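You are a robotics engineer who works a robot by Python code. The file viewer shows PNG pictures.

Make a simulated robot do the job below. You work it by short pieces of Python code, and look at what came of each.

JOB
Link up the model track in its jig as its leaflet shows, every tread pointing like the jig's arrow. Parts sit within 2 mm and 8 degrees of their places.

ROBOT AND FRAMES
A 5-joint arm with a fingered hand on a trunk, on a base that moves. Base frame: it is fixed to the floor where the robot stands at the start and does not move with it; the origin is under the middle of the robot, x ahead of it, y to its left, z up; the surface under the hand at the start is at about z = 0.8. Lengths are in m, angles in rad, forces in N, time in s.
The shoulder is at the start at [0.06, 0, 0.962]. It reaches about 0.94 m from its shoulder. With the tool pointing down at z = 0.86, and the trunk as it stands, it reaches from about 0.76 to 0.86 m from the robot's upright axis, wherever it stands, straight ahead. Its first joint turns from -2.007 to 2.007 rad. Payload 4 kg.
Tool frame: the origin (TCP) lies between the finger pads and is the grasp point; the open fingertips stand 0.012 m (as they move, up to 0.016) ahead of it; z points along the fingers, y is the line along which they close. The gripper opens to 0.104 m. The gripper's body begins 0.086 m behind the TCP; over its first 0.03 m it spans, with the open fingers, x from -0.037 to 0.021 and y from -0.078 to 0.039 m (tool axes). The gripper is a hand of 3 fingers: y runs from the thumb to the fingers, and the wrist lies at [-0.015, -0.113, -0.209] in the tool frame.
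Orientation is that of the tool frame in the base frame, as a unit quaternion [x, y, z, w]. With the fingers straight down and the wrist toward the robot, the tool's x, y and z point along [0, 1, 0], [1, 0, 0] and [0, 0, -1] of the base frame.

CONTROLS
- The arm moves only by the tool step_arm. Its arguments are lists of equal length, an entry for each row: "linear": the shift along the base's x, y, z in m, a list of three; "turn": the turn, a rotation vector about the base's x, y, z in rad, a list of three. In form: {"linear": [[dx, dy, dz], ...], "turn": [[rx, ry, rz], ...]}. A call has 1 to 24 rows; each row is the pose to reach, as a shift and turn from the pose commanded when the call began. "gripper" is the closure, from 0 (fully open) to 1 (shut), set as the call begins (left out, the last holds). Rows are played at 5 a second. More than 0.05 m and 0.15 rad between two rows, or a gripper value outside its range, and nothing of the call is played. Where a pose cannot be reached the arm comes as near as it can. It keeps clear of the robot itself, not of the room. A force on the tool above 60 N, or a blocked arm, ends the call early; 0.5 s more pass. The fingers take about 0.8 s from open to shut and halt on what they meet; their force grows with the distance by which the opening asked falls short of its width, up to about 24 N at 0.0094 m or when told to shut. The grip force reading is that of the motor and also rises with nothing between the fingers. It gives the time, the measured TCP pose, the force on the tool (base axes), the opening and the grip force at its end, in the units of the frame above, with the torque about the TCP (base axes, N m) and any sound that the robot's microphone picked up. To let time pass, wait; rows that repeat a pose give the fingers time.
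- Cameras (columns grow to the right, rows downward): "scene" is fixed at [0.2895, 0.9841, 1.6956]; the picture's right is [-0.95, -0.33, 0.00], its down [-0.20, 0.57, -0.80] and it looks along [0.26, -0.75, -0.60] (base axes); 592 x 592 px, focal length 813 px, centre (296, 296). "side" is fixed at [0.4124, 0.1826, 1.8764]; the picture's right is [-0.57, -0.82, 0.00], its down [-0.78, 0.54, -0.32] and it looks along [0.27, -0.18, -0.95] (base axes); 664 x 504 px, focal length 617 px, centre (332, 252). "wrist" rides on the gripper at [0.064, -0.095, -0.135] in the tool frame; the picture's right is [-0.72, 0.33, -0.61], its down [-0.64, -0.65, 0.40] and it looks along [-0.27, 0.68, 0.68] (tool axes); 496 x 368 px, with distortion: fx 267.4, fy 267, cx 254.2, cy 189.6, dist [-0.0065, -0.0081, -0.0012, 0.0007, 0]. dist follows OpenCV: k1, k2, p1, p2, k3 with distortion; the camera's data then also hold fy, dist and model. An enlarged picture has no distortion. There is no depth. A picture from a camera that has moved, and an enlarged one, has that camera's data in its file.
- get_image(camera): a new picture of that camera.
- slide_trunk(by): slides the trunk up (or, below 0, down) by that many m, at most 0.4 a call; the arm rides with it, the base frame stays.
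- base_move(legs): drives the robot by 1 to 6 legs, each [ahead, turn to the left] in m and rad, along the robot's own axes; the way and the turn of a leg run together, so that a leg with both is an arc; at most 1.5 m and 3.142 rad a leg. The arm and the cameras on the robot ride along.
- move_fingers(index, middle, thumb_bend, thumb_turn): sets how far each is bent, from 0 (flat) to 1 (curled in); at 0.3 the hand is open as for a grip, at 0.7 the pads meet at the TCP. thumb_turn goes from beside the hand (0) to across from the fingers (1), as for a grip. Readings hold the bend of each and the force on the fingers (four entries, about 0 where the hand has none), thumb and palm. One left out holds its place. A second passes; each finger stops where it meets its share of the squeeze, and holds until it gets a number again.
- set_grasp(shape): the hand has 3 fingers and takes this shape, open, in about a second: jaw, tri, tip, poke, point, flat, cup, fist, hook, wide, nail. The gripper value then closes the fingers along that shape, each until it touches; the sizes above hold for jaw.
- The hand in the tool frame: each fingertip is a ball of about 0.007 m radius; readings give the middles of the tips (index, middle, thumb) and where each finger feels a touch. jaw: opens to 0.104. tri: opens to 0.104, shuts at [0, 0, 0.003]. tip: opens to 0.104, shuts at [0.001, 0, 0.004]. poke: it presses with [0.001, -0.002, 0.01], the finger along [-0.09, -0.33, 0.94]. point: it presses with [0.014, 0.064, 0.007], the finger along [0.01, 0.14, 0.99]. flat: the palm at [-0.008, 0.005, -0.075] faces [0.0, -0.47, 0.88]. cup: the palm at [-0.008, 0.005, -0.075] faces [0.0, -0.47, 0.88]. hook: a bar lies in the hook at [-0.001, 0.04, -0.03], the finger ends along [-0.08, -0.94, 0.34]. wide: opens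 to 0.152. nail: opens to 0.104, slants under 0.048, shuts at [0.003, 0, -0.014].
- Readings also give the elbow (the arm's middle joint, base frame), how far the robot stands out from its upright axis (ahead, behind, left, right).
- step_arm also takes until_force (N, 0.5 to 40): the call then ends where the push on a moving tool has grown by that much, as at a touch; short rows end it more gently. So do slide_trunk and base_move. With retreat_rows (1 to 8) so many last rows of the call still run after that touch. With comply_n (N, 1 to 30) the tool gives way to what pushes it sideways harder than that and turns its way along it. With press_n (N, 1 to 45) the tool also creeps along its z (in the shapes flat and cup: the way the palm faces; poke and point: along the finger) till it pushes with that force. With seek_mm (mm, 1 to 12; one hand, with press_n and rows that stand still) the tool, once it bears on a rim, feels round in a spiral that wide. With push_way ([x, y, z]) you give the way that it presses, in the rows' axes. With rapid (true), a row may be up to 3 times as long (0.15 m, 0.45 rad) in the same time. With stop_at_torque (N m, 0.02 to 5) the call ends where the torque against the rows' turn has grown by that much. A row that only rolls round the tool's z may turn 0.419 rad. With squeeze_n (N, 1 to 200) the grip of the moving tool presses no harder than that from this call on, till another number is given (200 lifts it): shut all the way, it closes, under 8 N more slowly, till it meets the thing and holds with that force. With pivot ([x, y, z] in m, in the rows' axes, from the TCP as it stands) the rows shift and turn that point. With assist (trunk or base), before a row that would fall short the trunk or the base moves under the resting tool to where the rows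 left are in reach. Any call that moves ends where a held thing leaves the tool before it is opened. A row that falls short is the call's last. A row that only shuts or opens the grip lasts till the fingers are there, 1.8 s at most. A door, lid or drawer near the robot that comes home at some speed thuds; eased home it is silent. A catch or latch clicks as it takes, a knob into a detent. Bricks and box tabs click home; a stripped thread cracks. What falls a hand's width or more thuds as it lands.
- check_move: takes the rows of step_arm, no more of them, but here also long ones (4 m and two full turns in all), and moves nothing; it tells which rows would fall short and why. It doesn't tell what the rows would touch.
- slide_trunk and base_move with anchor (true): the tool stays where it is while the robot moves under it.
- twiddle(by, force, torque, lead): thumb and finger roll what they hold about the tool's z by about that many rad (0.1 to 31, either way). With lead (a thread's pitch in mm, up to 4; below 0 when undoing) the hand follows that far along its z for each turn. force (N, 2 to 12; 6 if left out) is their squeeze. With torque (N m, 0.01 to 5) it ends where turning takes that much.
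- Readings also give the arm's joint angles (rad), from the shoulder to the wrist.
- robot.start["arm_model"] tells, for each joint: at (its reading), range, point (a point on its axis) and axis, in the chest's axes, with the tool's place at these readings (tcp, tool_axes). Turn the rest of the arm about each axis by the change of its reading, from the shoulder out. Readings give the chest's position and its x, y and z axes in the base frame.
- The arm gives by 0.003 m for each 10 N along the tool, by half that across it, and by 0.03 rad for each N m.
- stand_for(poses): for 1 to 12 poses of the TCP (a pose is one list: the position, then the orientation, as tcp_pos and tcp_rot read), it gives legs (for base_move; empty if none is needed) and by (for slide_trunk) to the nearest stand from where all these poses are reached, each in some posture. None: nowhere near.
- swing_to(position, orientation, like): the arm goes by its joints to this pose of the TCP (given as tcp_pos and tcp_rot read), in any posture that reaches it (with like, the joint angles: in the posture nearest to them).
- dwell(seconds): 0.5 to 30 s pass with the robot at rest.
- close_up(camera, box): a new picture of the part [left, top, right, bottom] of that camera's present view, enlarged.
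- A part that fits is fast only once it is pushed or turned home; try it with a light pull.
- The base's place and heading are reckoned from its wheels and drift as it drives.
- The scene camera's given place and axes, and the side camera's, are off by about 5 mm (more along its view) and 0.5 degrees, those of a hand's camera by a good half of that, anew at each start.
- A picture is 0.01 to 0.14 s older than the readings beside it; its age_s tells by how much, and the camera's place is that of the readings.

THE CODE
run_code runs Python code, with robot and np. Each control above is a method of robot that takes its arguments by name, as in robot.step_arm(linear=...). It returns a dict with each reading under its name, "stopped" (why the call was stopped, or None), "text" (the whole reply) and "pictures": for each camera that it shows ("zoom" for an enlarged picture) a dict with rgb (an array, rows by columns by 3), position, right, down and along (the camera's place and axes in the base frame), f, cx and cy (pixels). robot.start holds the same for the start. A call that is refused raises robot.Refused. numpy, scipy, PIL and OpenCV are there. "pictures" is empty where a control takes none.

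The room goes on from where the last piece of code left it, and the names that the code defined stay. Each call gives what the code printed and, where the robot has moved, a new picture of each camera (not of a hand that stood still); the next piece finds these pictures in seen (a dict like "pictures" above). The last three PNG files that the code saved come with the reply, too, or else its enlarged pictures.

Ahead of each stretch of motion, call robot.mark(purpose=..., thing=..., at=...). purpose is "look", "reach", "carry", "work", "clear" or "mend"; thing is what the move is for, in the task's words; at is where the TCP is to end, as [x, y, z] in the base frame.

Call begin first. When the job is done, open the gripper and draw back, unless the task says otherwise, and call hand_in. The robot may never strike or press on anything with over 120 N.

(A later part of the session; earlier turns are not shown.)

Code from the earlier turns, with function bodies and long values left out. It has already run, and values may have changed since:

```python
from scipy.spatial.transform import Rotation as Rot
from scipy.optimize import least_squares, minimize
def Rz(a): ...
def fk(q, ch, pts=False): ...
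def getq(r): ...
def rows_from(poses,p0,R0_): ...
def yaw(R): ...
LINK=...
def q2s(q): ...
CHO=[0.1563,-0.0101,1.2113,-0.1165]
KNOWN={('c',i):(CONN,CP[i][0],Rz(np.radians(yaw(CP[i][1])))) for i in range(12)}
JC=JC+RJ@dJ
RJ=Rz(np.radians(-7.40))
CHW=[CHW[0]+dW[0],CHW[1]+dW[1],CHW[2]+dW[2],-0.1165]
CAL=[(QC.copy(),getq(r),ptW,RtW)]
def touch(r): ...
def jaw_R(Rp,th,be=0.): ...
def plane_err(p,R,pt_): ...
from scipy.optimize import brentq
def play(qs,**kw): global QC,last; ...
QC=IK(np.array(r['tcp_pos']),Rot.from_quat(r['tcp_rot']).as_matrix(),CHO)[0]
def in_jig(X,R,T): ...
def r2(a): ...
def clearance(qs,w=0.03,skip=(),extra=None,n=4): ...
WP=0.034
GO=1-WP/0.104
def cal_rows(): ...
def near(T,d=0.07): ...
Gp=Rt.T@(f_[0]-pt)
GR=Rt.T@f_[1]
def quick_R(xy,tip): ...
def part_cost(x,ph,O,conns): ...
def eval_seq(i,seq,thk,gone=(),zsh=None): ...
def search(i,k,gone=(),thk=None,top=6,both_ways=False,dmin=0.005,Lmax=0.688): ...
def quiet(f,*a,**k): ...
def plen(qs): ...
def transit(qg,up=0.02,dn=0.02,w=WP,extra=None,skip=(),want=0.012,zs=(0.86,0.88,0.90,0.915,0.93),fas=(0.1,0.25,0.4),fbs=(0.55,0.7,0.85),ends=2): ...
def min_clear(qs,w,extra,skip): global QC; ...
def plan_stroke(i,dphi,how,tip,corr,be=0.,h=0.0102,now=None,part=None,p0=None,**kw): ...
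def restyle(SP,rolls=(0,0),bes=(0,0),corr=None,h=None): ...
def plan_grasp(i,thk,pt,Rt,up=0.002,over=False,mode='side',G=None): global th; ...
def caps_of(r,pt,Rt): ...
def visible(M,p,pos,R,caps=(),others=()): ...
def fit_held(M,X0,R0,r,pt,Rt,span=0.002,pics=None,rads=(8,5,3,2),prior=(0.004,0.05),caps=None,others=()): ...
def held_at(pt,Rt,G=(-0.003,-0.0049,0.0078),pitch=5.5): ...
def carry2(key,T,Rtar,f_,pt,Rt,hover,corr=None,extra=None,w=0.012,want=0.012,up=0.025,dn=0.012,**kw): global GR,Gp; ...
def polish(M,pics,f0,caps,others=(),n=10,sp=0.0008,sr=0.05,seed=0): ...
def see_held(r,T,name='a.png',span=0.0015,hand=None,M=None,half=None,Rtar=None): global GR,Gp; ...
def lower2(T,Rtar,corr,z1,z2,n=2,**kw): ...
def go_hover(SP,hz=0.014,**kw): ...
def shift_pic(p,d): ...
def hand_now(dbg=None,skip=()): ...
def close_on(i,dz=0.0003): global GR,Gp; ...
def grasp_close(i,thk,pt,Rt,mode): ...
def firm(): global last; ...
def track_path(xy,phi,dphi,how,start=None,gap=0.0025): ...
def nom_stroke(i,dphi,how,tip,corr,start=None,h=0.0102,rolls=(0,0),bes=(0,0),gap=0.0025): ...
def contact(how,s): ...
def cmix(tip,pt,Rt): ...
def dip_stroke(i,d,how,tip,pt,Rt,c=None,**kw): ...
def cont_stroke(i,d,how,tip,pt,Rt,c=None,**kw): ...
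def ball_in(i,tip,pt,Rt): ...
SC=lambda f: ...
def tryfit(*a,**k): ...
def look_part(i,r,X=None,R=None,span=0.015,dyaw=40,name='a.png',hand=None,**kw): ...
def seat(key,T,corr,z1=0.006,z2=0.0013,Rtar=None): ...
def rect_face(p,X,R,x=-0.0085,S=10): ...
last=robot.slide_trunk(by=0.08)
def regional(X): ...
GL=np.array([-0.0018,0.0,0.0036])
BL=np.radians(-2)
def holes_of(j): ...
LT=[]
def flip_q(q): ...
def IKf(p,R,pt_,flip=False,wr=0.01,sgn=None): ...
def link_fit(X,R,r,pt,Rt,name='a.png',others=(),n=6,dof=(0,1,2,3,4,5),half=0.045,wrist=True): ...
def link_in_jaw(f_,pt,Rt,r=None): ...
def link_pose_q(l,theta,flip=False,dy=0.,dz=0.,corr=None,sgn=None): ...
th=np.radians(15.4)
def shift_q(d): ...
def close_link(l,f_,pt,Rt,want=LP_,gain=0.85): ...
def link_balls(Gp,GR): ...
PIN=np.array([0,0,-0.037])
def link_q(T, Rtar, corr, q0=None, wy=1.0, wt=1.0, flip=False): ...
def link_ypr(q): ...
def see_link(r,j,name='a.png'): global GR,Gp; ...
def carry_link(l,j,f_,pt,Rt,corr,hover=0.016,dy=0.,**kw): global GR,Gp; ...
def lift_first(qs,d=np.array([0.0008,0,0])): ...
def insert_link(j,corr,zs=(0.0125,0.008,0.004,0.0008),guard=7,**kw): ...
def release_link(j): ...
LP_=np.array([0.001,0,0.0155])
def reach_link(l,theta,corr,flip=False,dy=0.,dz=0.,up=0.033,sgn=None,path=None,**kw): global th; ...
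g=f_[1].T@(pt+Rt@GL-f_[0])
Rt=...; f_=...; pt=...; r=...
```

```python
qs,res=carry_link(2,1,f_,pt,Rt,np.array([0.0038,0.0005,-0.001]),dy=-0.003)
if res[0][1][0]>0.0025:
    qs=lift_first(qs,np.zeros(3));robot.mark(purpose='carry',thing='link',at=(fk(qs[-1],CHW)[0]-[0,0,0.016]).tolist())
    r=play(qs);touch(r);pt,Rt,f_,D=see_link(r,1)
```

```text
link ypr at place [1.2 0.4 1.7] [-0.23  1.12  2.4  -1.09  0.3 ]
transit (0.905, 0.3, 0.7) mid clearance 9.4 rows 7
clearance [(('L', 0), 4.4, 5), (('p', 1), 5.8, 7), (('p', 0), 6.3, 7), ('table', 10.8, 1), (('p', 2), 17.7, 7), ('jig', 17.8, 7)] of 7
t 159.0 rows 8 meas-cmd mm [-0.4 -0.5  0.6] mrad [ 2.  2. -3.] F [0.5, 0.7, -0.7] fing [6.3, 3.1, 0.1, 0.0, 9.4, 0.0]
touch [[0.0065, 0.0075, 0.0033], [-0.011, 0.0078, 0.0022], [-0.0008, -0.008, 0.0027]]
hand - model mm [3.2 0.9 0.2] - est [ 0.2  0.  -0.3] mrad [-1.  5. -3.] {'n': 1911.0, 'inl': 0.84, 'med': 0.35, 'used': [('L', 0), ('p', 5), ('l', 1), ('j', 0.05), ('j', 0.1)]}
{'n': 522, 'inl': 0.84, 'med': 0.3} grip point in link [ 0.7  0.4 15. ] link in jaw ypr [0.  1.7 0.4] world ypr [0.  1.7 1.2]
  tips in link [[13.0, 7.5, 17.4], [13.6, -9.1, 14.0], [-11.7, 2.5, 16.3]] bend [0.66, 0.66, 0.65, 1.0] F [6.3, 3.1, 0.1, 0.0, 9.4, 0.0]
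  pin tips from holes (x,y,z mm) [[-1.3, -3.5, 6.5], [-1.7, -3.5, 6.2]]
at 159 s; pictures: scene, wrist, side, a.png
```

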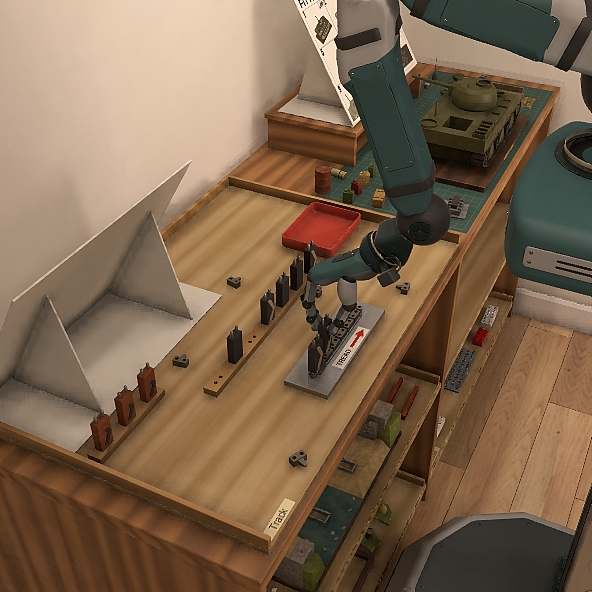

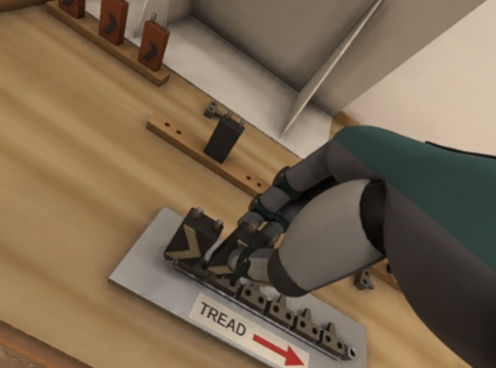

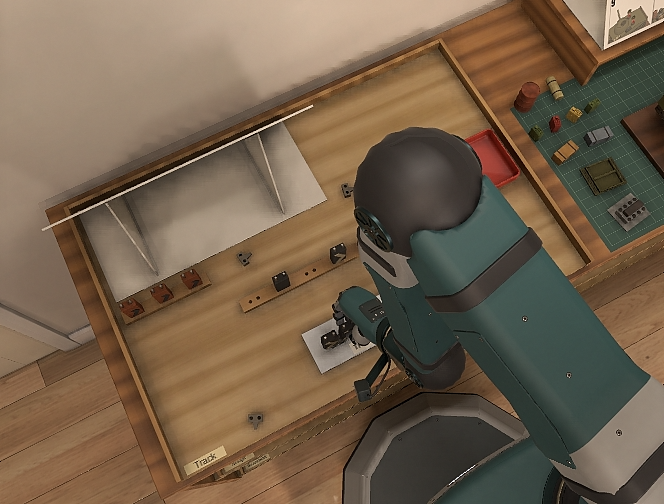

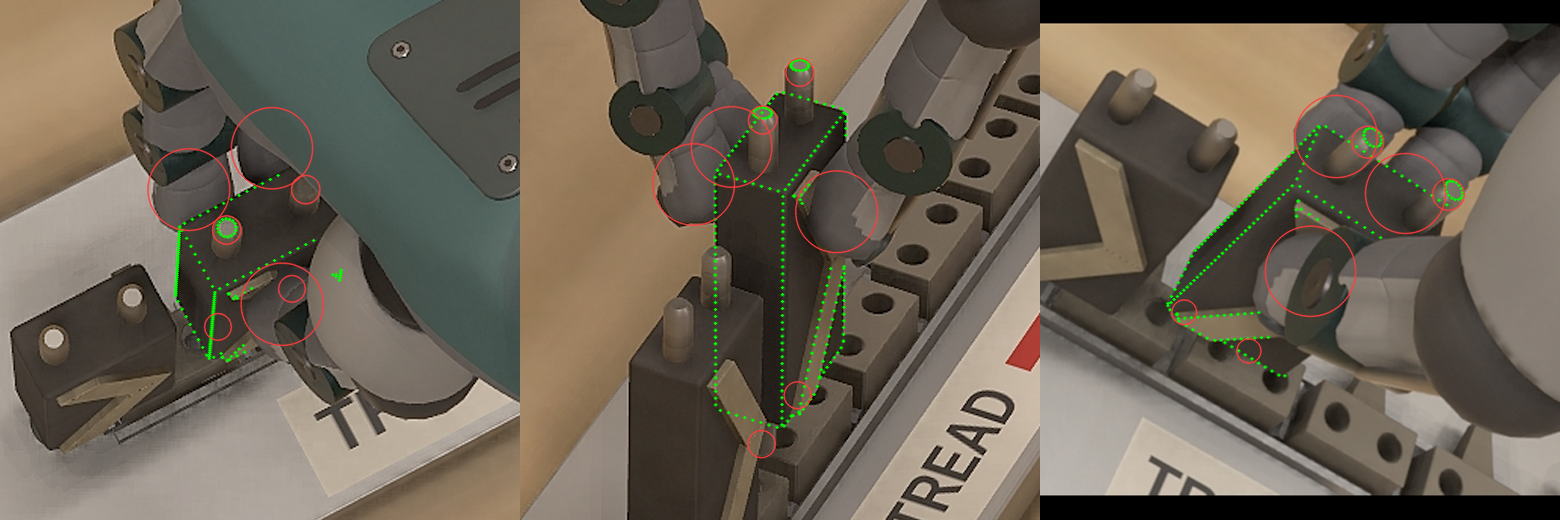

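```python
def set_link(j,corr,**kw):
    robot.mark(purpose='carry',thing='link',at=(LT[j]+[0,0,0.02]).tolist())
    q1=link_q(LT[j]+[0,0,0.0138],RJ,corr,q0=QC,**kw);print('ypr',link_ypr(q1));r=play([(QC+q1)/2,q1]);pt,Rt,f_,D=see_link(r,j,name='b.png')
    if f_[2]['inl']<0.7 or np.abs(D[:,:2]).max()>2.2: print('check first');return r,pt,Rt,False
    tip=Gp+GR@PIN;p,R=fk(QC,CHW);c2=(pt+Rt@tip)-(p+R@tip);c2[2]=(c2[2]+corr[2])/2;print('corr now',(c2*1000).round(1))
    r=insert_link(j,c2,zs=(0.012,0.008,0.004,0.0008),**kw);pt,Rt,f_,D=see_link(r,j,name='c.png')
    if D[:,2].max()<-7.5 and not r['stopped']: return (*release_link(j),True)
    print('NOT released');return r,pt,Rt,False
r,pt,Rt,ok=set_link(1,np.array([0.0038,0.0006,-0.0005]))
```

```text
ypr [1.  0.3 1.4]
t 159.9 rows 2 meas-cmd mm [ 1.4 -0.4  0.5] mrad [ 1.  6. -4.] F [1.0, 0.2, -0.5] fing [6.2, 3.1, 0.0, 0.0, 9.4, 0.0]
hand - model mm [4.1 0.5 0.2] - est [-0.4 -0.2 -0.1] mrad [-3.  5. -2.] {'n': 1918.0, 'inl': 0.85, 'med': 0.28, 'used': [('L', 0), ('p', 5), ('l', 1), ('j', 0.05), ('p', 3)]}
{'n': 499, 'inl': 0.83, 'med': 0.29} grip point in link [ 0.9  0.3 15. ] link in jaw ypr [-0.   1.6  0.4] world ypr [0.9 0.5 1.1]
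  tips in link [[13.2, 7.4, 17.4], [13.8, -9.2, 13.9], [-11.5, 2.5, 16.3]] bend [0.66, 0.66, 0.65, 1.0] F [6.2, 3.1, 0.0, 0.0, 9.4, 0.0]
  pin tips from holes (x,y,z mm) [[0.1, -0.2, 3.7], [-0.1, -0.2, 3.4]]
corr now [ 3.8  0.4 -0.1]
ypr [1.  0.3 1.3]
t 161.2 rows 4 meas-cmd mm [ 0.  -1.  -0.5] mrad [-1. -1. -2.] F [0.0, -0.4, -0.1] fing [6.4, 3.2, 0.1, 0.1, 9.4, 0.0]
touch [[0.0065, 0.0067, 0.0037], [-0.011, 0.0079, 0.002], [-0.0007, -0.0081, 0.0031]]
hand - model mm [ 3.6 -0.2 -0.3] - est [ 0.3 -0.   0.2] mrad [-3.  3. -3.] {'n': 1482.0, 'inl': 0.91, 'med': 0.26, 'used': [('L', 0), ('p', 5), ('l', 1), ('j', 0.05), ('c', 0)]}
{'n': 498, 'inl': 0.84, 'med': 0.31} grip point in link [ 0.8  0.3 15. ] link in jaw ypr [-0.   1.6  0.6] world ypr [0.8 0.4 1.4]
  tips in link [[13.1, 7.4, 17.4], [13.7, -9.2, 14.0], [-11.6, 2.5, 16.3]] bend [0.66, 0.66, 0.65, 1.0] F [6.4, 3.2, 0.1, 0.1, 9.4, 0.0]
  pin tips from holes (x,y,z mm) [[-0.0, -0.6, -10.3], [-0.2, -0.6, -10.6]]
t 162.4 rows 1 meas-cmd mm [ 0.2 -0.8 -0.7] mrad [-1. -1. -2.] F [-0.7, -0.3, 0.7] fing [0.1, 0.1, 0.1, 0.0, 0.0, 0.1]
hand - model mm [ 3.8 -0.  -0.5] - est [-0.2 -0.   0. ] mrad [-3.  3. -3.] {'n': 1485.0, 'inl': 0.92, 'med': 0.25, 'used': [('L', 0), ('p', 5), ('l', 1), ('j', 0.05), ('c', 0)]}
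{'n': 619, 'inl': 0.84, 'med': 0.3} off target (jig axes) mm [ 0.03 -0.39  0.28] ypr [ 0.7  0.  -0.1]
at 162 s; pictures: scene, wrist, side, b.png, c.png, a.png
```

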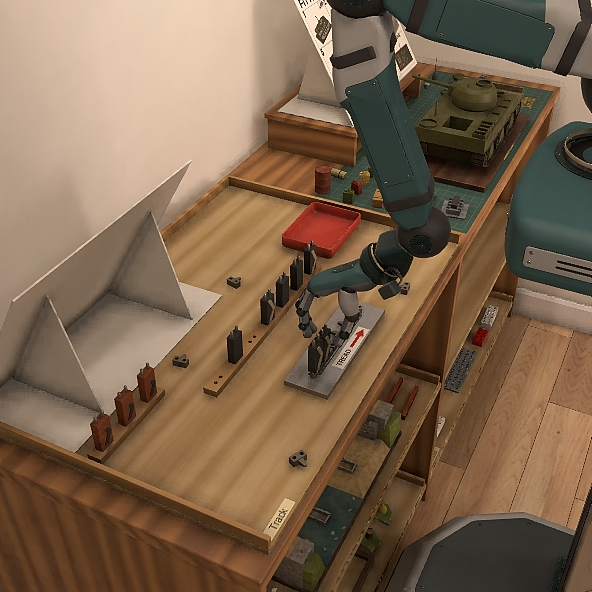

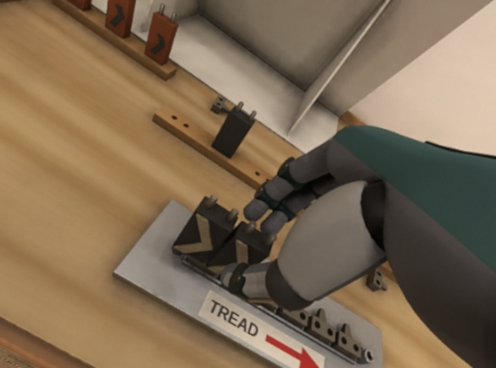

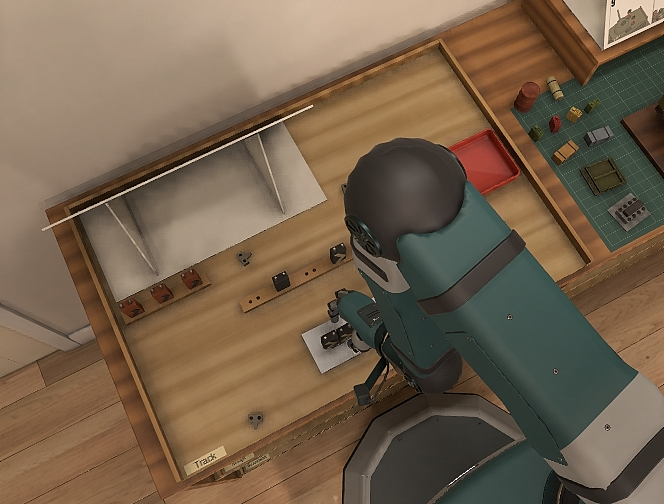

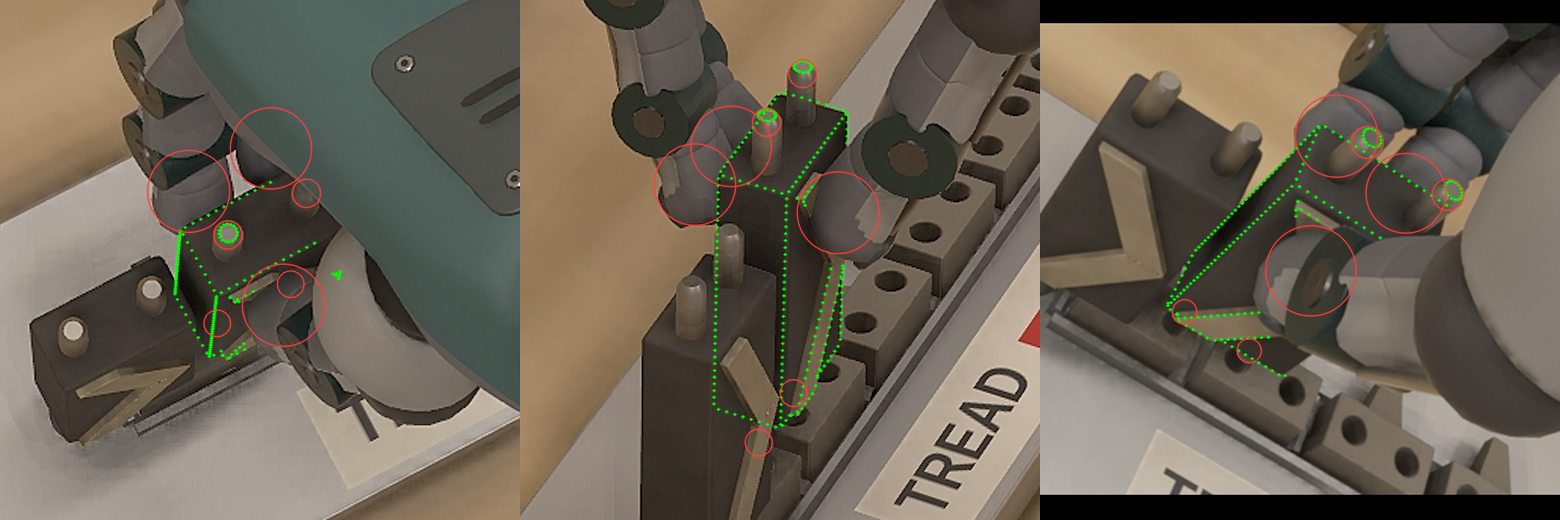

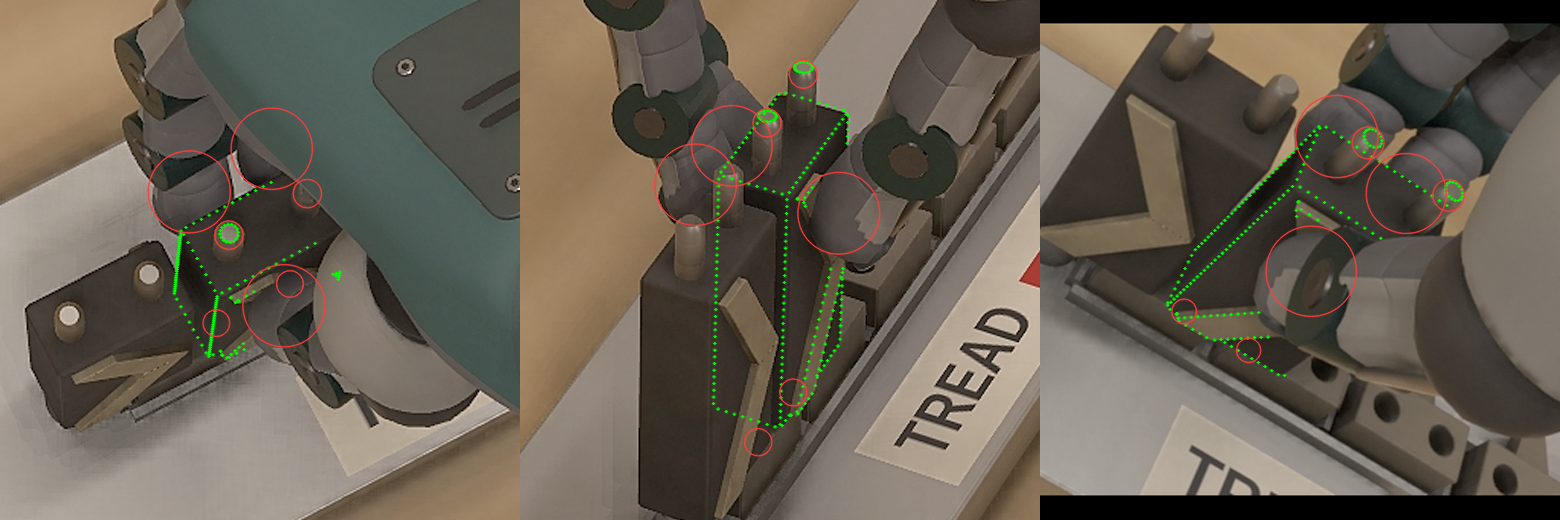

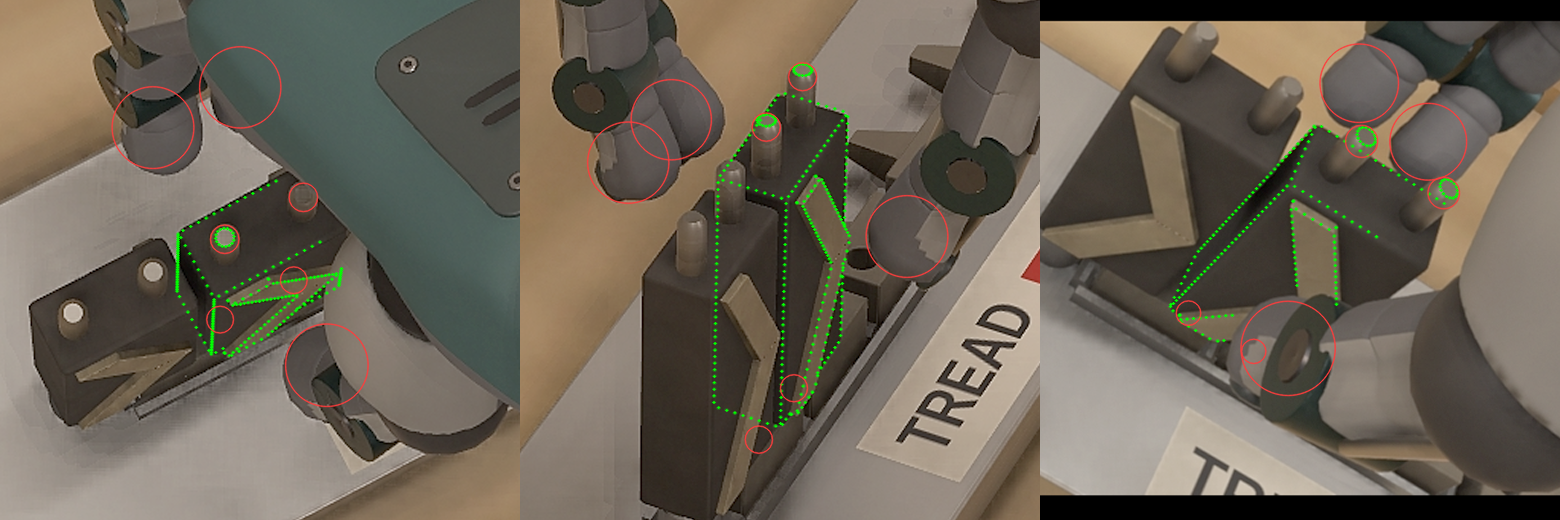

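```python
LPB=np.array([-0.002,0,0.014])
def link_pose_q(l,theta,flip=False,dy=0.,dz=0.,corr=None,sgn=None):
    X,R=KNOWN[('l',l)][1:];Xg=X+R@(WANT+[0,dy,dz]);Rb=RJ@Rz(np.pi) if flip else RJ
    y0=np.radians(yaw(Rb));d=brentq(lambda d:plane_err(Xg,jaw_R(Rz(y0+d),theta,BL),GL),-0.5,0.5);Rg=jaw_R(Rz(y0+d),theta,BL)
    corr=regional(Xg)[:3] if corr is None else corr
    q,e,er=IKf(Xg-corr,Rg,GL,flip,wr=0.05,sgn=sgn);print('skew',round(np.degrees(d),1),'ik',round(e*1000,2),round(np.degrees(er),2),q.round(2));return q
WANT=LPB
r,pt,Rt,f_=reach_link(1,14.7,np.array([0.0043,-0.0002,-0.0012]),up=0.038)
g=f_[1].T@(pt+Rt@GL-f_[0])
if f_[2]['inl']>0.7 and np.linalg.norm(g-WANT)<0.0035: r,pt,Rt,f_=close_link(1,f_,pt,Rt,want=WANT)
```

```text
skew -1.1 ik 0.0 0.06 [-0.27  1.18  1.97 -0.73  0.4 ]
transit (0.92, 0.3, 0.9) mid clearance 10.7 rows 8
clearance [(('L', 1), 3.2, 2), (('l', 1), 5.6, 6), (('L', 0), 7.3, 3), ('rack', 33.1, 8), (('p', 1), 42.2, 1), (('p', 0), 43.6, 1)] of 8
t 164.3 rows 8 meas-cmd mm [ 0.1  0.3 -1. ] mrad [-3. -2.  2.] F [0.6, 0.7, -0.6] fing [0.0, 0.0, 0.0, 0.0, 0.0, 0.1]
hand - model mm [ 3.3  0.7 -0.9] - est [-0.  -0.2 -0.2] mrad [-6. -3.  4.] {'n': 662.0, 'inl': 0.92, 'med': 0.25, 'used': [('l', 1), ('l', 3), ('c', 5)]}
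{'n': 482, 'inl': 0.84, 'med': 0.28} grip point in link [-0.8 -0.7 14.4] link in jaw ypr [0.3 0.4 0.4] world ypr [179.5  -0.2  -0.1]
  tips in link [[-25.8, -8.3, 17.4], [-25.3, 8.4, 13.6], [23.8, -1.8, 14.1]] bend [0.57, 0.57, 0.57, 1.0] F [0.0, 0.0, 0.0, 0.0, 0.0, 0.1]
t 165.2 rows 2 meas-cmd mm [-0.3  1.  -0.7] mrad [-3. -2.  2.] F [-0.8, -0.2, 0.6] fing [0.0, 0.1, 0.0, 0.1, 0.0, 0.0]
0.017 0.1
grip 10.2 [3.3, 1.3, 0.0, 0.0, 4.7, 0.0] [[0.006, 0.0052, 0.0038], [-0.0122, 0.0053, 0.0039], [0.0003, -0.0095, 0.0029]]
hand - model mm [ 3.5  0.6 -0.6] - est [ 0.3 -0.4 -0. ] mrad [-5. -2.  4.] {'n': 574.0, 'inl': 0.92, 'med': 0.27, 'used': [('l', 3), ('c', 5)]}
{'n': 463, 'inl': 0.82, 'med': 0.27} grip point in link [-4.3 -0.2 13.8] link in jaw ypr [ 0.5 -2.   0.3] world ypr [179.7   2.1  -0.1]
  tips in link [[-15.4, -7.2, 16.4], [-16.0, 9.1, 11.8], [11.3, -1.6, 14.7]] bend [0.67, 0.66, 0.64, 1.0] F [3.3, 1.3, 0.0, 0.0, 4.7, 0.0]
at 166 s; pictures: scene, wrist, side, a.png, b.png
```

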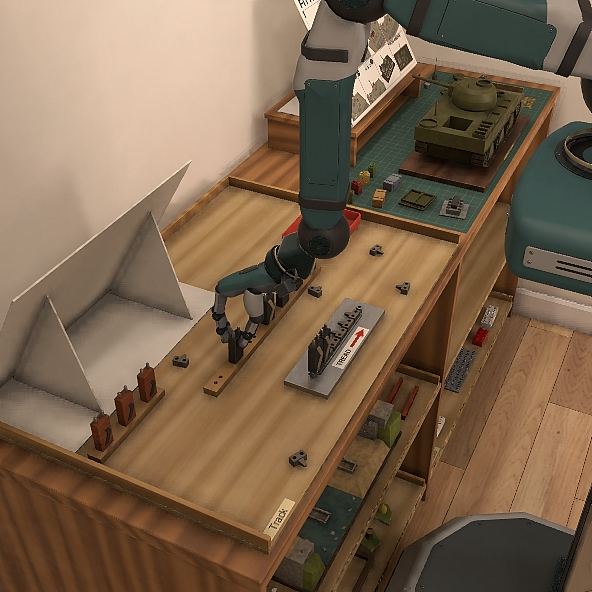

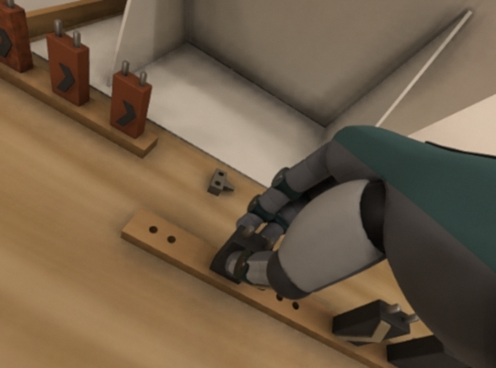

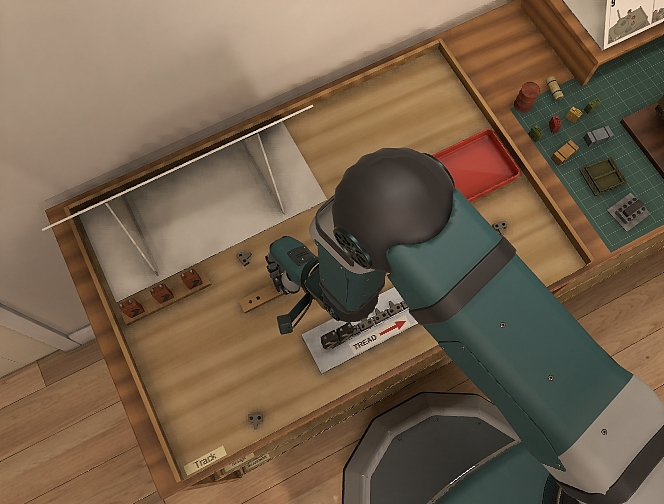

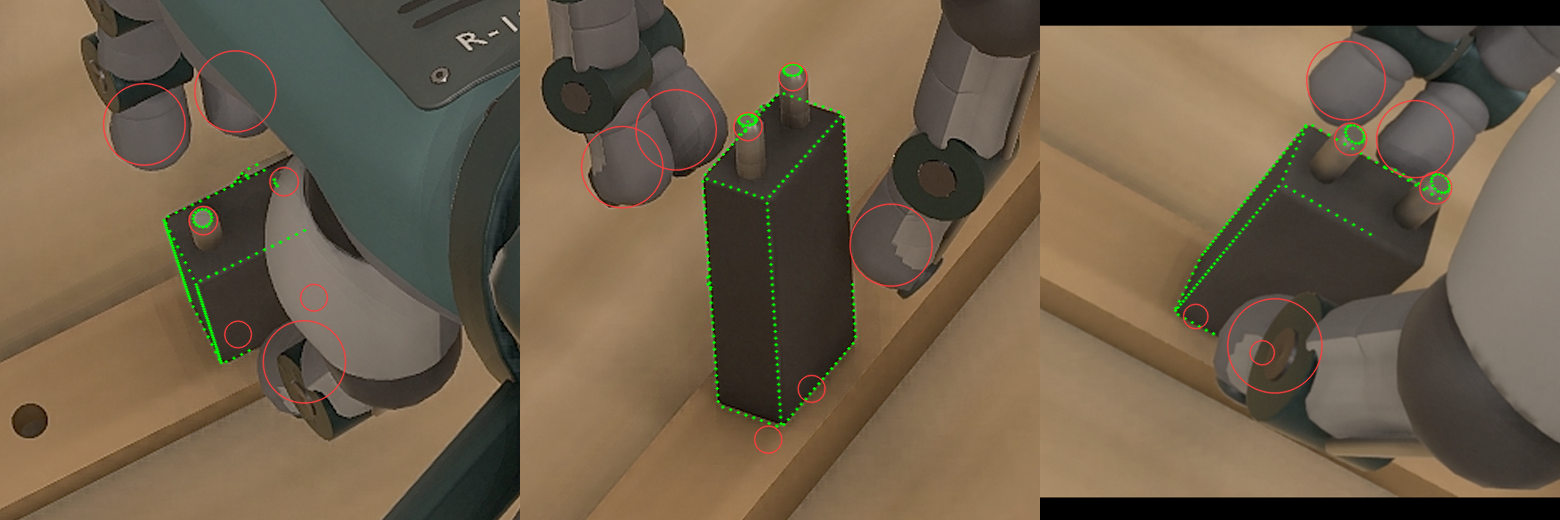

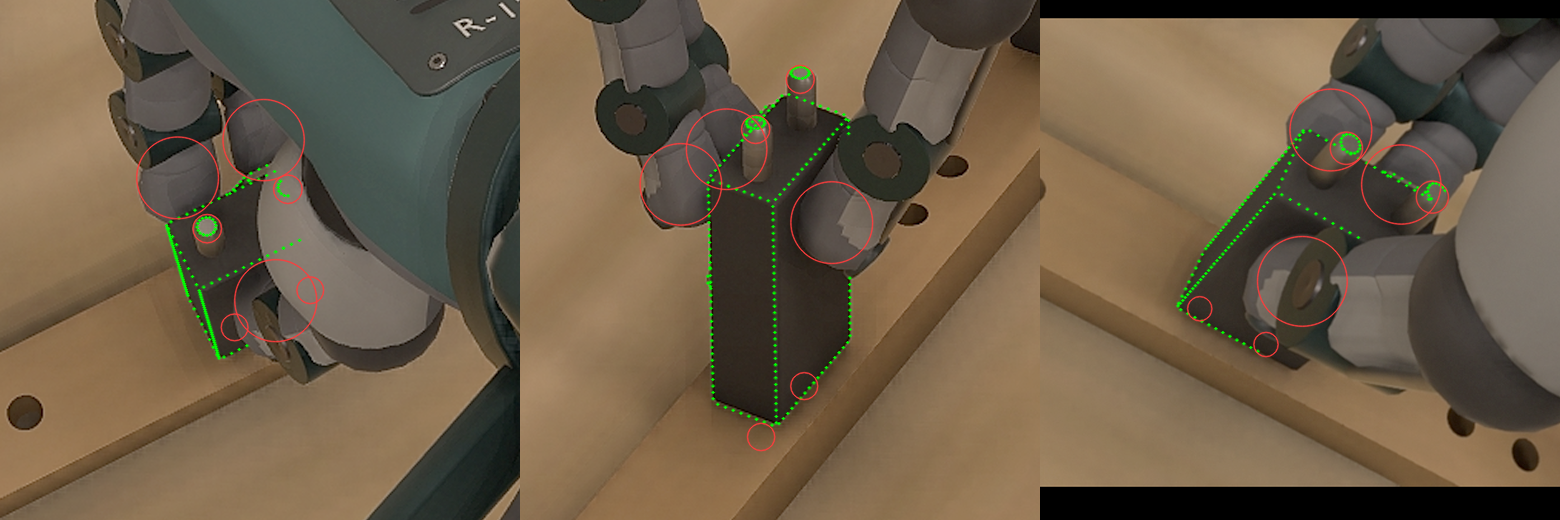

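```python
def pr_q(P,pitch,roll,pt_,q0):
    def mk(x): return np.array([x[0],x[1],x[2],pitch-x[1]-x[2],roll])
    def f(x): p,R=fk(mk(x),CHW);return p+R@pt_-P
    so=least_squares(f,q0[:3],xtol=1e-12,ftol=1e-14);assert np.linalg.norm(so.fun)<1e-4;return mk(so.x)
def bez(K,blend=0.45,n=16):
    K=[np.array(k,float) for k in K];pts=[K[0]];cur=K[0]
    for i in range(1,len(K)):
        if i<len(K)-1:
            la,lb=np.linalg.norm((K[i]-K[i-1])[:3]),np.linalg.norm((K[i+1]-K[i])[:3]);d=min(blend*min(la,lb),0.04);a=K[i]+(K[i-1]-K[i])*d/la;b=K[i]+(K[i+1]-K[i])*d/lb
            pts+=[cur+(a-cur)*t for t in np.linspace(0,1,n)[1:]]+[(1-t)**2*a+2*t*(1-t)*K[i]+t*t*b for t in np.linspace(0,1,9)[1:]];cur=b
        else: pts+=[cur+(K[i]-cur)*t for t in np.linspace(0,1,n)[1:]]
    return np.array(pts)
def task_path(qg,vias,pt_=None,da=0.145,dl=0.045):
    # vias: (point, share of the wrist's turn)
    pt_=GL if pt_ is None else pt_;P=lambda q:fk(q,CHW)[0]+fk(q,CHW)[1]@pt_;a,b=q2s(QC)[3:],q2s(qg)[3:]
    K=[np.r_[P(QC),a]]+[np.r_[v,a+(b-a)*f] for v,f in vias]+[np.r_[P(qg),b]];pts=bez(K);Q=[QC]
    for k in pts[1:]: Q.append(pr_q(k[:3],k[3],k[4],pt_,Q[-1]))
    Q=np.array(Q);Pz=[fk(q,CHW) for q in Q];dp=np.array([np.linalg.norm(y[0]-x[0]) for x,y in zip(Pz[:-1],Pz[1:])]);dr=np.array([Rot.from_matrix(y[1]@x[1].T).magnitude() for x,y in zip(Pz[:-1],Pz[1:])])
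    cl=np.cumsum(dp)-dp/2;rem=dp.sum()-cl;lim=np.minimum(dl,np.minimum(0.007+0.5*cl,0.006+0.4*rem));s=np.r_[0,np.cumsum(np.maximum(dp/lim,dr/da)+1e-9)];n=int(np.ceil(s[-1]))
    return [np.array([np.interp(t,s,Q[:,j]) for j in range(5)]) for t in np.linspace(0,s[-1],n+1)[1:]]
def check_rows(qs):
    p0,Rr=fk(QC,CHO);sub=qs if len(qs)<=24 else [qs[k] for k in np.linspace(0,len(qs)-1,24).round().astype(int)]
    lin,turn=rows_from([fk(q,CHO) for q in sub],p0,Rr);print(robot.check_move(linear=lin,turn=turn)['text'][:600])
def gp(q,pt_=None): p,R=fk(q,CHW);return p+R@(GL if pt_ is None else pt_)
Gp=Rt.T@(f_[0]-pt);GR=Rt.T@f_[1];LK=KNOWN.pop(('l',1));j=2
qh=link_q(LT[j]+RJ@[0,-0.004,0.018],RJ,np.array([0.003,0.0,-0.001]),q0=np.array([-0.3,1.25,1.55,1.07,-2.72]));print(link_ypr(qh),qh.round(3))
P0_=gp(QC);P1_=gp(qh);ex=link_balls(Gp,GR)
vias=[(P0_+[0,0,0.030],0.0),(P0_+(P1_-P0_)*0.25+[0,0,0.058],0.25),(P0_+(P1_-P0_)*0.62+RJ@[0,-0.012,0]+[0,0,0.042],0.75),(P1_+RJ@[0.004,-0.012,0.022],1.0)]
qs=task_path(qh,vias);res=clearance(qs,0.015,extra=ex,skip=['rack'],n=8);check_rows(qs)
print(np.array([np.r_[gp(q)*1000,q,Rot.from_matrix(RJ.T@fk(q,CHW)[1]@GR).as_euler('ZYX',degrees=True)] for q in qs]).round(2))
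```

```text
[ 0.4 -0.1 -0.4] [-0.303  1.164  1.663  0.999 -2.729]
clearance [(('L', 1), 4.4, 28), ('table', 6.5, 1), (('p', 1), 8.1, 28), (('p', 2), 8.1, 28), (('p', 3), 18.9, 28), ('jig', 20.0, 28), (('L', 0), 22.2, 22), (('p', 0), 26.3, 28)] of 28
would fall short: row 23 (row 23: the arm can't take that pose from this posture; short by 0.012 m and 6.248 rad; another posture of the arm reaches the last pose; with assist the robot looks for a place from which the rows are in reach)
fingertips at the last pose, as now bent (base frame): [[0.547, 0.013, 0.894], [0.549, 0.029, 0.889], [0.575, 0.015, 0.893]]
[[ 702.75   85.84  876.03   -0.27    1.15    1.99   -0.72    0.39  179.44    1.99   -0.33]
 [ 702.04   85.52  890.62   -0.27    1.11    2.02   -0.69    0.38 -179.85    1.78    0.32]
 [ 696.31   82.89  902.94   -0.28    1.05    2.03   -0.6     0.26 -174.08   -0.26    5.4 ]
 [ 690.39   80.17  909.13   -0.28    1.01    2.03   -0.5     0.13 -168.03   -2.91   10.07]
 [ 684.51   77.47  914.85   -0.29    0.98    2.03   -0.41    0.   -161.92   -6.02   14.11]
 [ 678.75   74.76  920.13   -0.3     0.95    2.02   -0.32   -0.12 -155.73   -9.47   17.47]
 [ 673.3    72.01  923.97   -0.3     0.94    2.     -0.23   -0.25 -149.42  -13.18   20.13]
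 [ 668.1    69.2   926.77   -0.31    0.93    1.98   -0.14   -0.37 -142.93  -17.04   22.03]
 [ 663.1    66.35  928.74   -0.32    0.92    1.96   -0.06   -0.5  -136.17  -20.93   23.16]
 [ 658.27   63.48  929.99   -0.32    0.92    1.94    0.01   -0.62 -129.03  -24.74   23.46]
 [ 653.58   60.56  930.64   -0.33    0.93    1.92    0.09   -0.75 -121.44  -28.33   22.89]
 [ 648.99   57.62  930.77   -0.33    0.93    1.9     0.16   -0.87 -113.28  -31.56   21.43]
 [ 644.56   54.72  930.61   -0.34    0.94    1.88    0.23   -1.   -104.53  -34.28   19.08]
 [ 640.06   51.75  930.2    -0.34    0.95    1.86    0.3    -1.13  -95.2   -36.33   15.91]
 [ 635.53   48.75  929.8    -0.35    0.96    1.84    0.36   -1.25  -85.41  -37.54   12.1 ]
 [ 630.87   45.63  929.34   -0.35    0.97    1.82    0.43   -1.38  -75.36  -37.81    7.91]
 [ 626.08   42.55  928.89   -0.35    0.98    1.8     0.49   -1.51  -65.35  -37.08    3.69]
 [ 620.94   39.33  928.35   -0.35    1.      1.78    0.56   -1.64  -55.69  -35.34   -0.2 ]
 [ 615.37   35.95  927.7    -0.35    1.01    1.77    0.62   -1.77  -46.61  -32.66   -3.46]
 [ 609.28   32.36  926.92   -0.34    1.02    1.76    0.68   -1.91  -38.25  -29.17   -5.89]
 [ 602.56   28.55  925.98   -0.34    1.03    1.75    0.74   -2.04  -30.64  -25.01   -7.37]
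 [ 595.02   24.49  924.85   -0.33    1.04    1.74    0.8    -2.18  -23.75  -20.32   -7.85]
 [ 586.38   20.09  923.46   -0.32    1.06    1.73    0.86   -2.32  -17.47  -15.27   -7.35]
 [ 577.13   15.42  921.89   -0.3     1.07    1.72    0.91   -2.46  -11.69  -10.01   -5.85]
 [ 567.78   10.76  920.2    -0.28    1.09    1.71    0.97   -2.6    -6.27   -4.71   -3.37]
 [ 559.2    10.33  912.6    -0.28    1.12    1.69    1.01   -2.72   -1.33   -0.35   -0.54]
 [ 557.74   15.37  903.21   -0.29    1.15    1.67    1.01   -2.73   -0.19   -0.12   -0.36]
 [ 557.04   18.92  896.91   -0.3     1.16    1.66    1.     -2.73    0.41   -0.12   -0.36]]
at 166 s; pictures: scene, wrist, side
```

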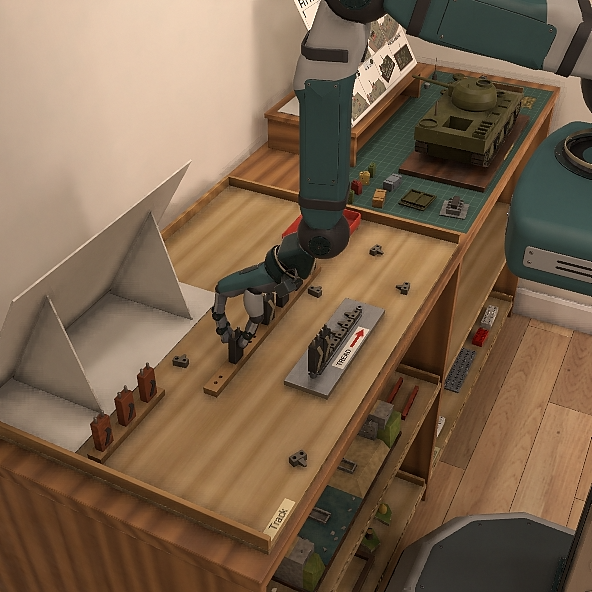

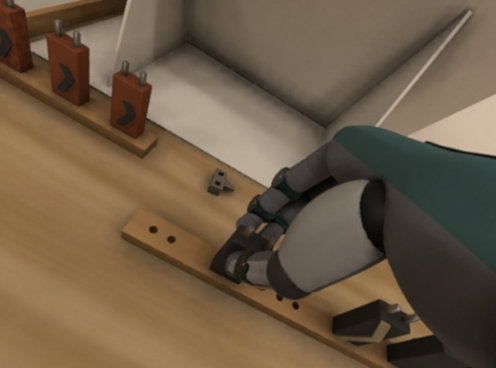

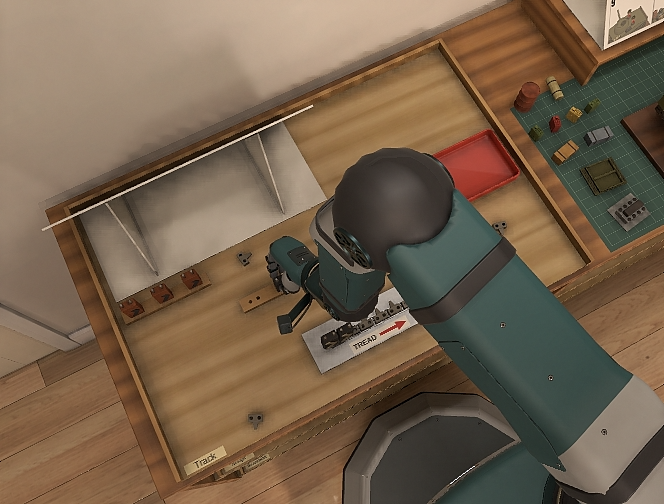

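```python
def rv_ok(q0,part):
    p0,Rr=fk(q0,CHO);lin,turn=rows_from([fk(q,CHO) for q in part],p0,Rr);t=np.vstack([[0,0,0],turn]);return np.linalg.norm(np.diff(t,axis=0),axis=1).max()
def play_split(qs,**kw):
    n=max(k for k in range(1,min(24,len(qs))+1) if rv_ok(QC,qs[:k])<0.149);print('first part',n,'of',len(qs))
    r=play(qs[:n],**kw)
    if n<len(qs) and not r['stopped']: r=play_split(qs[n:],**kw)
    return r
qs=task_path(qh,vias,da=0.135);print(len(qs),[round(rv_ok(QC,qs[:k]),3) for k in (12,16,20,24)])
res=clearance(qs,0.015,extra=ex,skip=['rack'],n=3);check_rows(qs[:24])
robot.mark(purpose='carry',thing='link',at=(fk(qs[-1],CHW)[0]-[0,0,0.018]).tolist())
r=play_split(qs);touch(r);print(getq(r),QC)
pt,Rt,f_,D=see_link(r,2)
```

```text
30 [np.float64(0.132), np.float64(0.134), np.float64(0.139), np.float64(0.152)]
clearance [(('L', 1), 4.4, 30), ('table', 6.4, 1), (('p', 1), 8.1, 30)] of 30
every row is in reach
fingertips at the last pose, as now bent (base frame): [[0.581, 0.022, 0.918], [0.59, 0.035, 0.912], [0.607, 0.014, 0.926]]
first part 23 of 30
t 170.7 rows 23 meas-cmd mm [-0.7 -0.7 -1.7] mrad [3. 5. 2.] F [-0.9, 0.3, 0.6] fing [5.9, 2.6, 0.0, 0.0, 8.5, 0.0]
first part 7 of 7
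t 172.4 rows 7 meas-cmd mm [ 0.1  0.5 -2.2] mrad [-0.  3. -1.] F [0.2, -0.4, 0.5] fing [5.9, 2.6, 0.0, 0.0, 8.5, 0.1]
touch [[0.0071, 0.0053, 0.0041], [-0.0111, 0.0065, 0.0041], [0.0, -0.0101, 0.0035]]
[-0.304  1.166  1.66   1.005 -2.728] [-0.3026  1.1641  1.6631  0.9994 -2.7291]
hand - model mm [ 0.4  0.3 -1.6] - est [-2.6 -1.   0.3] mrad [ 1.  5. -1.] {'n': 1659.0, 'inl': 0.82, 'med': 0.36, 'used': [('p', 3), ('c', 11), ('c', 2), ('j', 0.1), ('j', -0.1)]}
{'n': 347, 'inl': 0.8, 'med': 0.3} grip point in link [-3.9 -0.3 14. ] link in jaw ypr [ 0.4 -1.   0.2] world ypr [ 0.2 -0.8 -0.2]
  tips in link [[-14.5, -6.9, 15.4], [-15.6, 9.0, 12.1], [10.6, -2.1, 15.1]] bend [0.67, 0.67, 0.64, 1.0] F [5.9, 2.6, 0.0, 0.0, 8.5, 0.1]
  pin tips from holes (x,y,z mm) [[-2.6, -3.9, 6.3], [-2.3, -3.8, 6.4]]
at 172 s; pictures: scene, wrist, side, a.png
```

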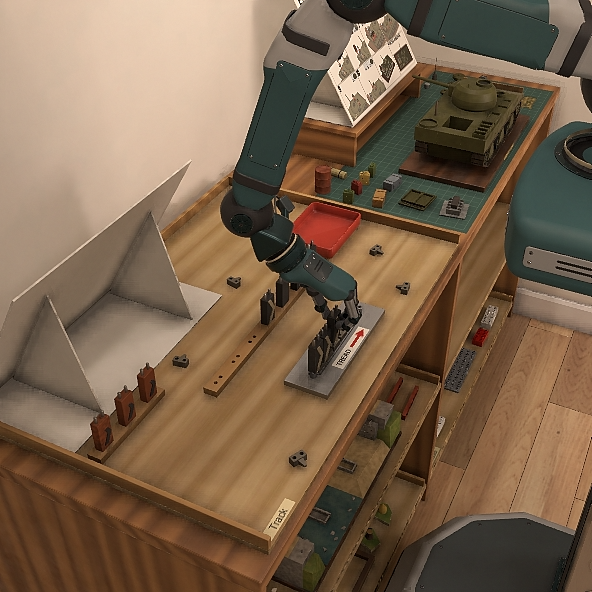

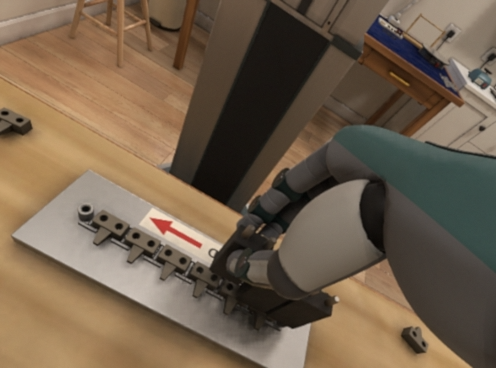

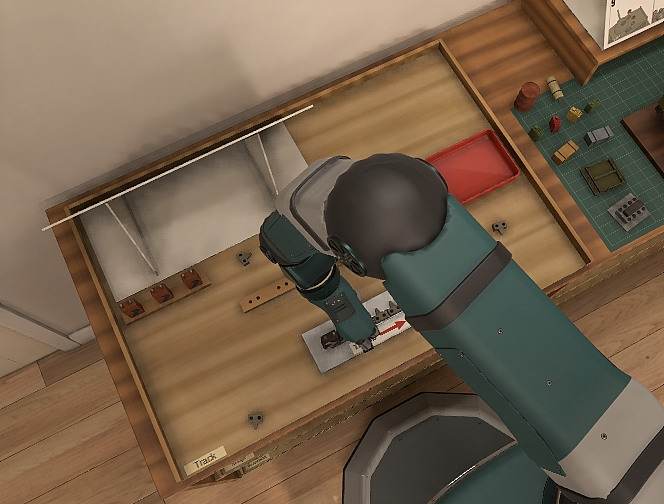

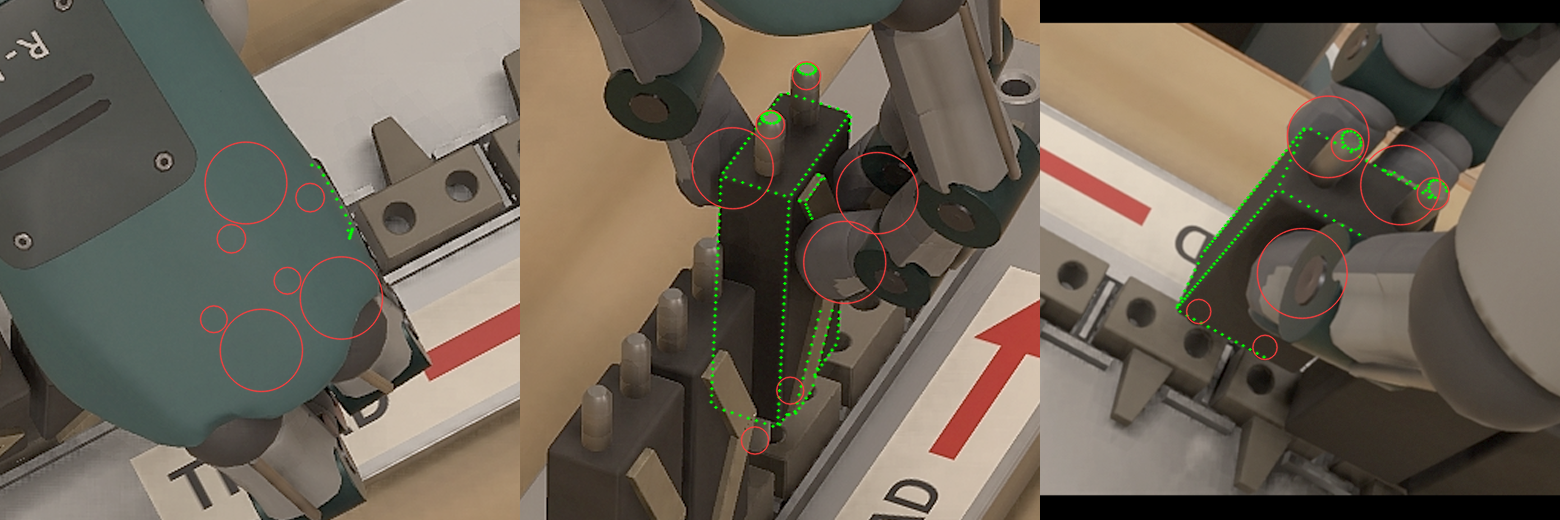

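```python
def regional(X,flip=None):
    flip=abs(QC[4])>1.6 if flip is None else flip;A=cal_rows();F=np.array([abs(c[0][4])>1.6 for c in CAL[10:]]);A=A[F==flip]
    w=1/(np.linalg.norm(A[:,:3]-X,axis=1)**2+0.03**2+(A[:,-1]-CHW[2])**2)**1.5;return (w@A[:,3:-1])/w.sum()
r,pt,Rt,ok=set_link(2,np.array([0.0007,0.0002,-0.001]))
```

```text
ypr [ 0.7 -0.2 -0.6]
t 173.1 rows 2 meas-cmd mm [ 2.3 -0.  -0.8] mrad [ 0. -7. -1.] F [0.5, -0.1, 0.6] fing [5.9, 2.6, 0.0, 0.0, 8.4, 0.0]
hand - model mm [ 0.9  0.6 -0.7] - est [-1.1  0.7 -0.2] mrad [ 1. -7.  1.] {'n': 1951.0, 'inl': 0.87, 'med': 0.31, 'used': [('p', 3), ('c', 11), ('j', 0.1), ('j', -0.1), ('j', -0.05)]}
{'n': 323, 'inl': 0.82, 'med': 0.29} grip point in link [-3.8 -0.3 13.7] link in jaw ypr [ 0.3 -1.4  0.2] world ypr [ 0.7 -0.2 -0.5]
  tips in link [[-14.4, -7.0, 15.0], [-15.5, 8.9, 11.7], [10.7, -2.1, 14.9]] bend [0.67, 0.67, 0.64, 1.0] F [5.9, 2.6, 0.0, 0.0, 8.4, 0.0]
  pin tips from holes (x,y,z mm) [[-0.1, 0.5, 3.4], [0.3, 0.6, 3.5]]
corr now [ 1.3  0.6 -0.9]
ypr [ 0.6 -0.2 -0.5]
t 174.3 rows 4 meas-cmd mm [ 0.6 -0.4 -2.4] mrad [-0.  1. -3.] F [0.5, -0.5, 1.5] fing [6.0, 2.6, 0.1, 0.1, 8.8, 0.1]
touch [[0.0055, 0.0059, 0.0039], [-0.0115, 0.006, 0.0042], [-0.0006, -0.0096, 0.0033]]
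hand - model mm [ 0.1 -0.3 -0.8] - est [0.4 0.1 1.1] mrad [ 0. -3.  1.] {'n': 1880.0, 'inl': 0.8, 'med': 0.38, 'used': [('p', 3), ('c', 11), ('j', 0.1), ('j', -0.1), ('j', -0.05)]}
{'n': 319, 'inl': 0.86, 'med': 0.21} grip point in link [-4.  -0.3 13.6] link in jaw ypr [ 0.3 -1.3 -0.1] world ypr [ 0.6 -0.5 -0.1]
  tips in link [[-14.6, -7.0, 15.0], [-15.7, 8.9, 11.6], [10.5, -2.1, 14.8]] bend [0.67, 0.67, 0.64, 1.0] F [6.0, 2.6, 0.1, 0.1, 8.8, 0.1]
  pin tips from holes (x,y,z mm) [[-0.8, -0.8, -10.0], [-0.4, -0.7, -10.0]]
t 175.5 rows 1 meas-cmd mm [ 0.6 -0.3 -2.3] mrad [-0.  1. -3.] F [-0.2, 0.9, -0.5] fing [0.0, 0.1, 0.0, 0.1, 0.0, 0.0]
hand - model mm [ 0.1 -0.1 -0.9] - est [-0.4  0.   0.4] mrad [-0. -4.  1.] {'n': 1870.0, 'inl': 0.8, 'med': 0.36, 'used': [('p', 3), ('c', 11), ('j', 0.1), ('j', -0.1), ('j', -0.05)]}
{'n': 392, 'inl': 0.83, 'med': 0.25} off target (jig axes) mm [-0.81 -0.45  0.26] ypr [-0.3 -0.1 -0.1]
at 175 s; pictures: scene, wrist, side, b.png, c.png, a.png
```

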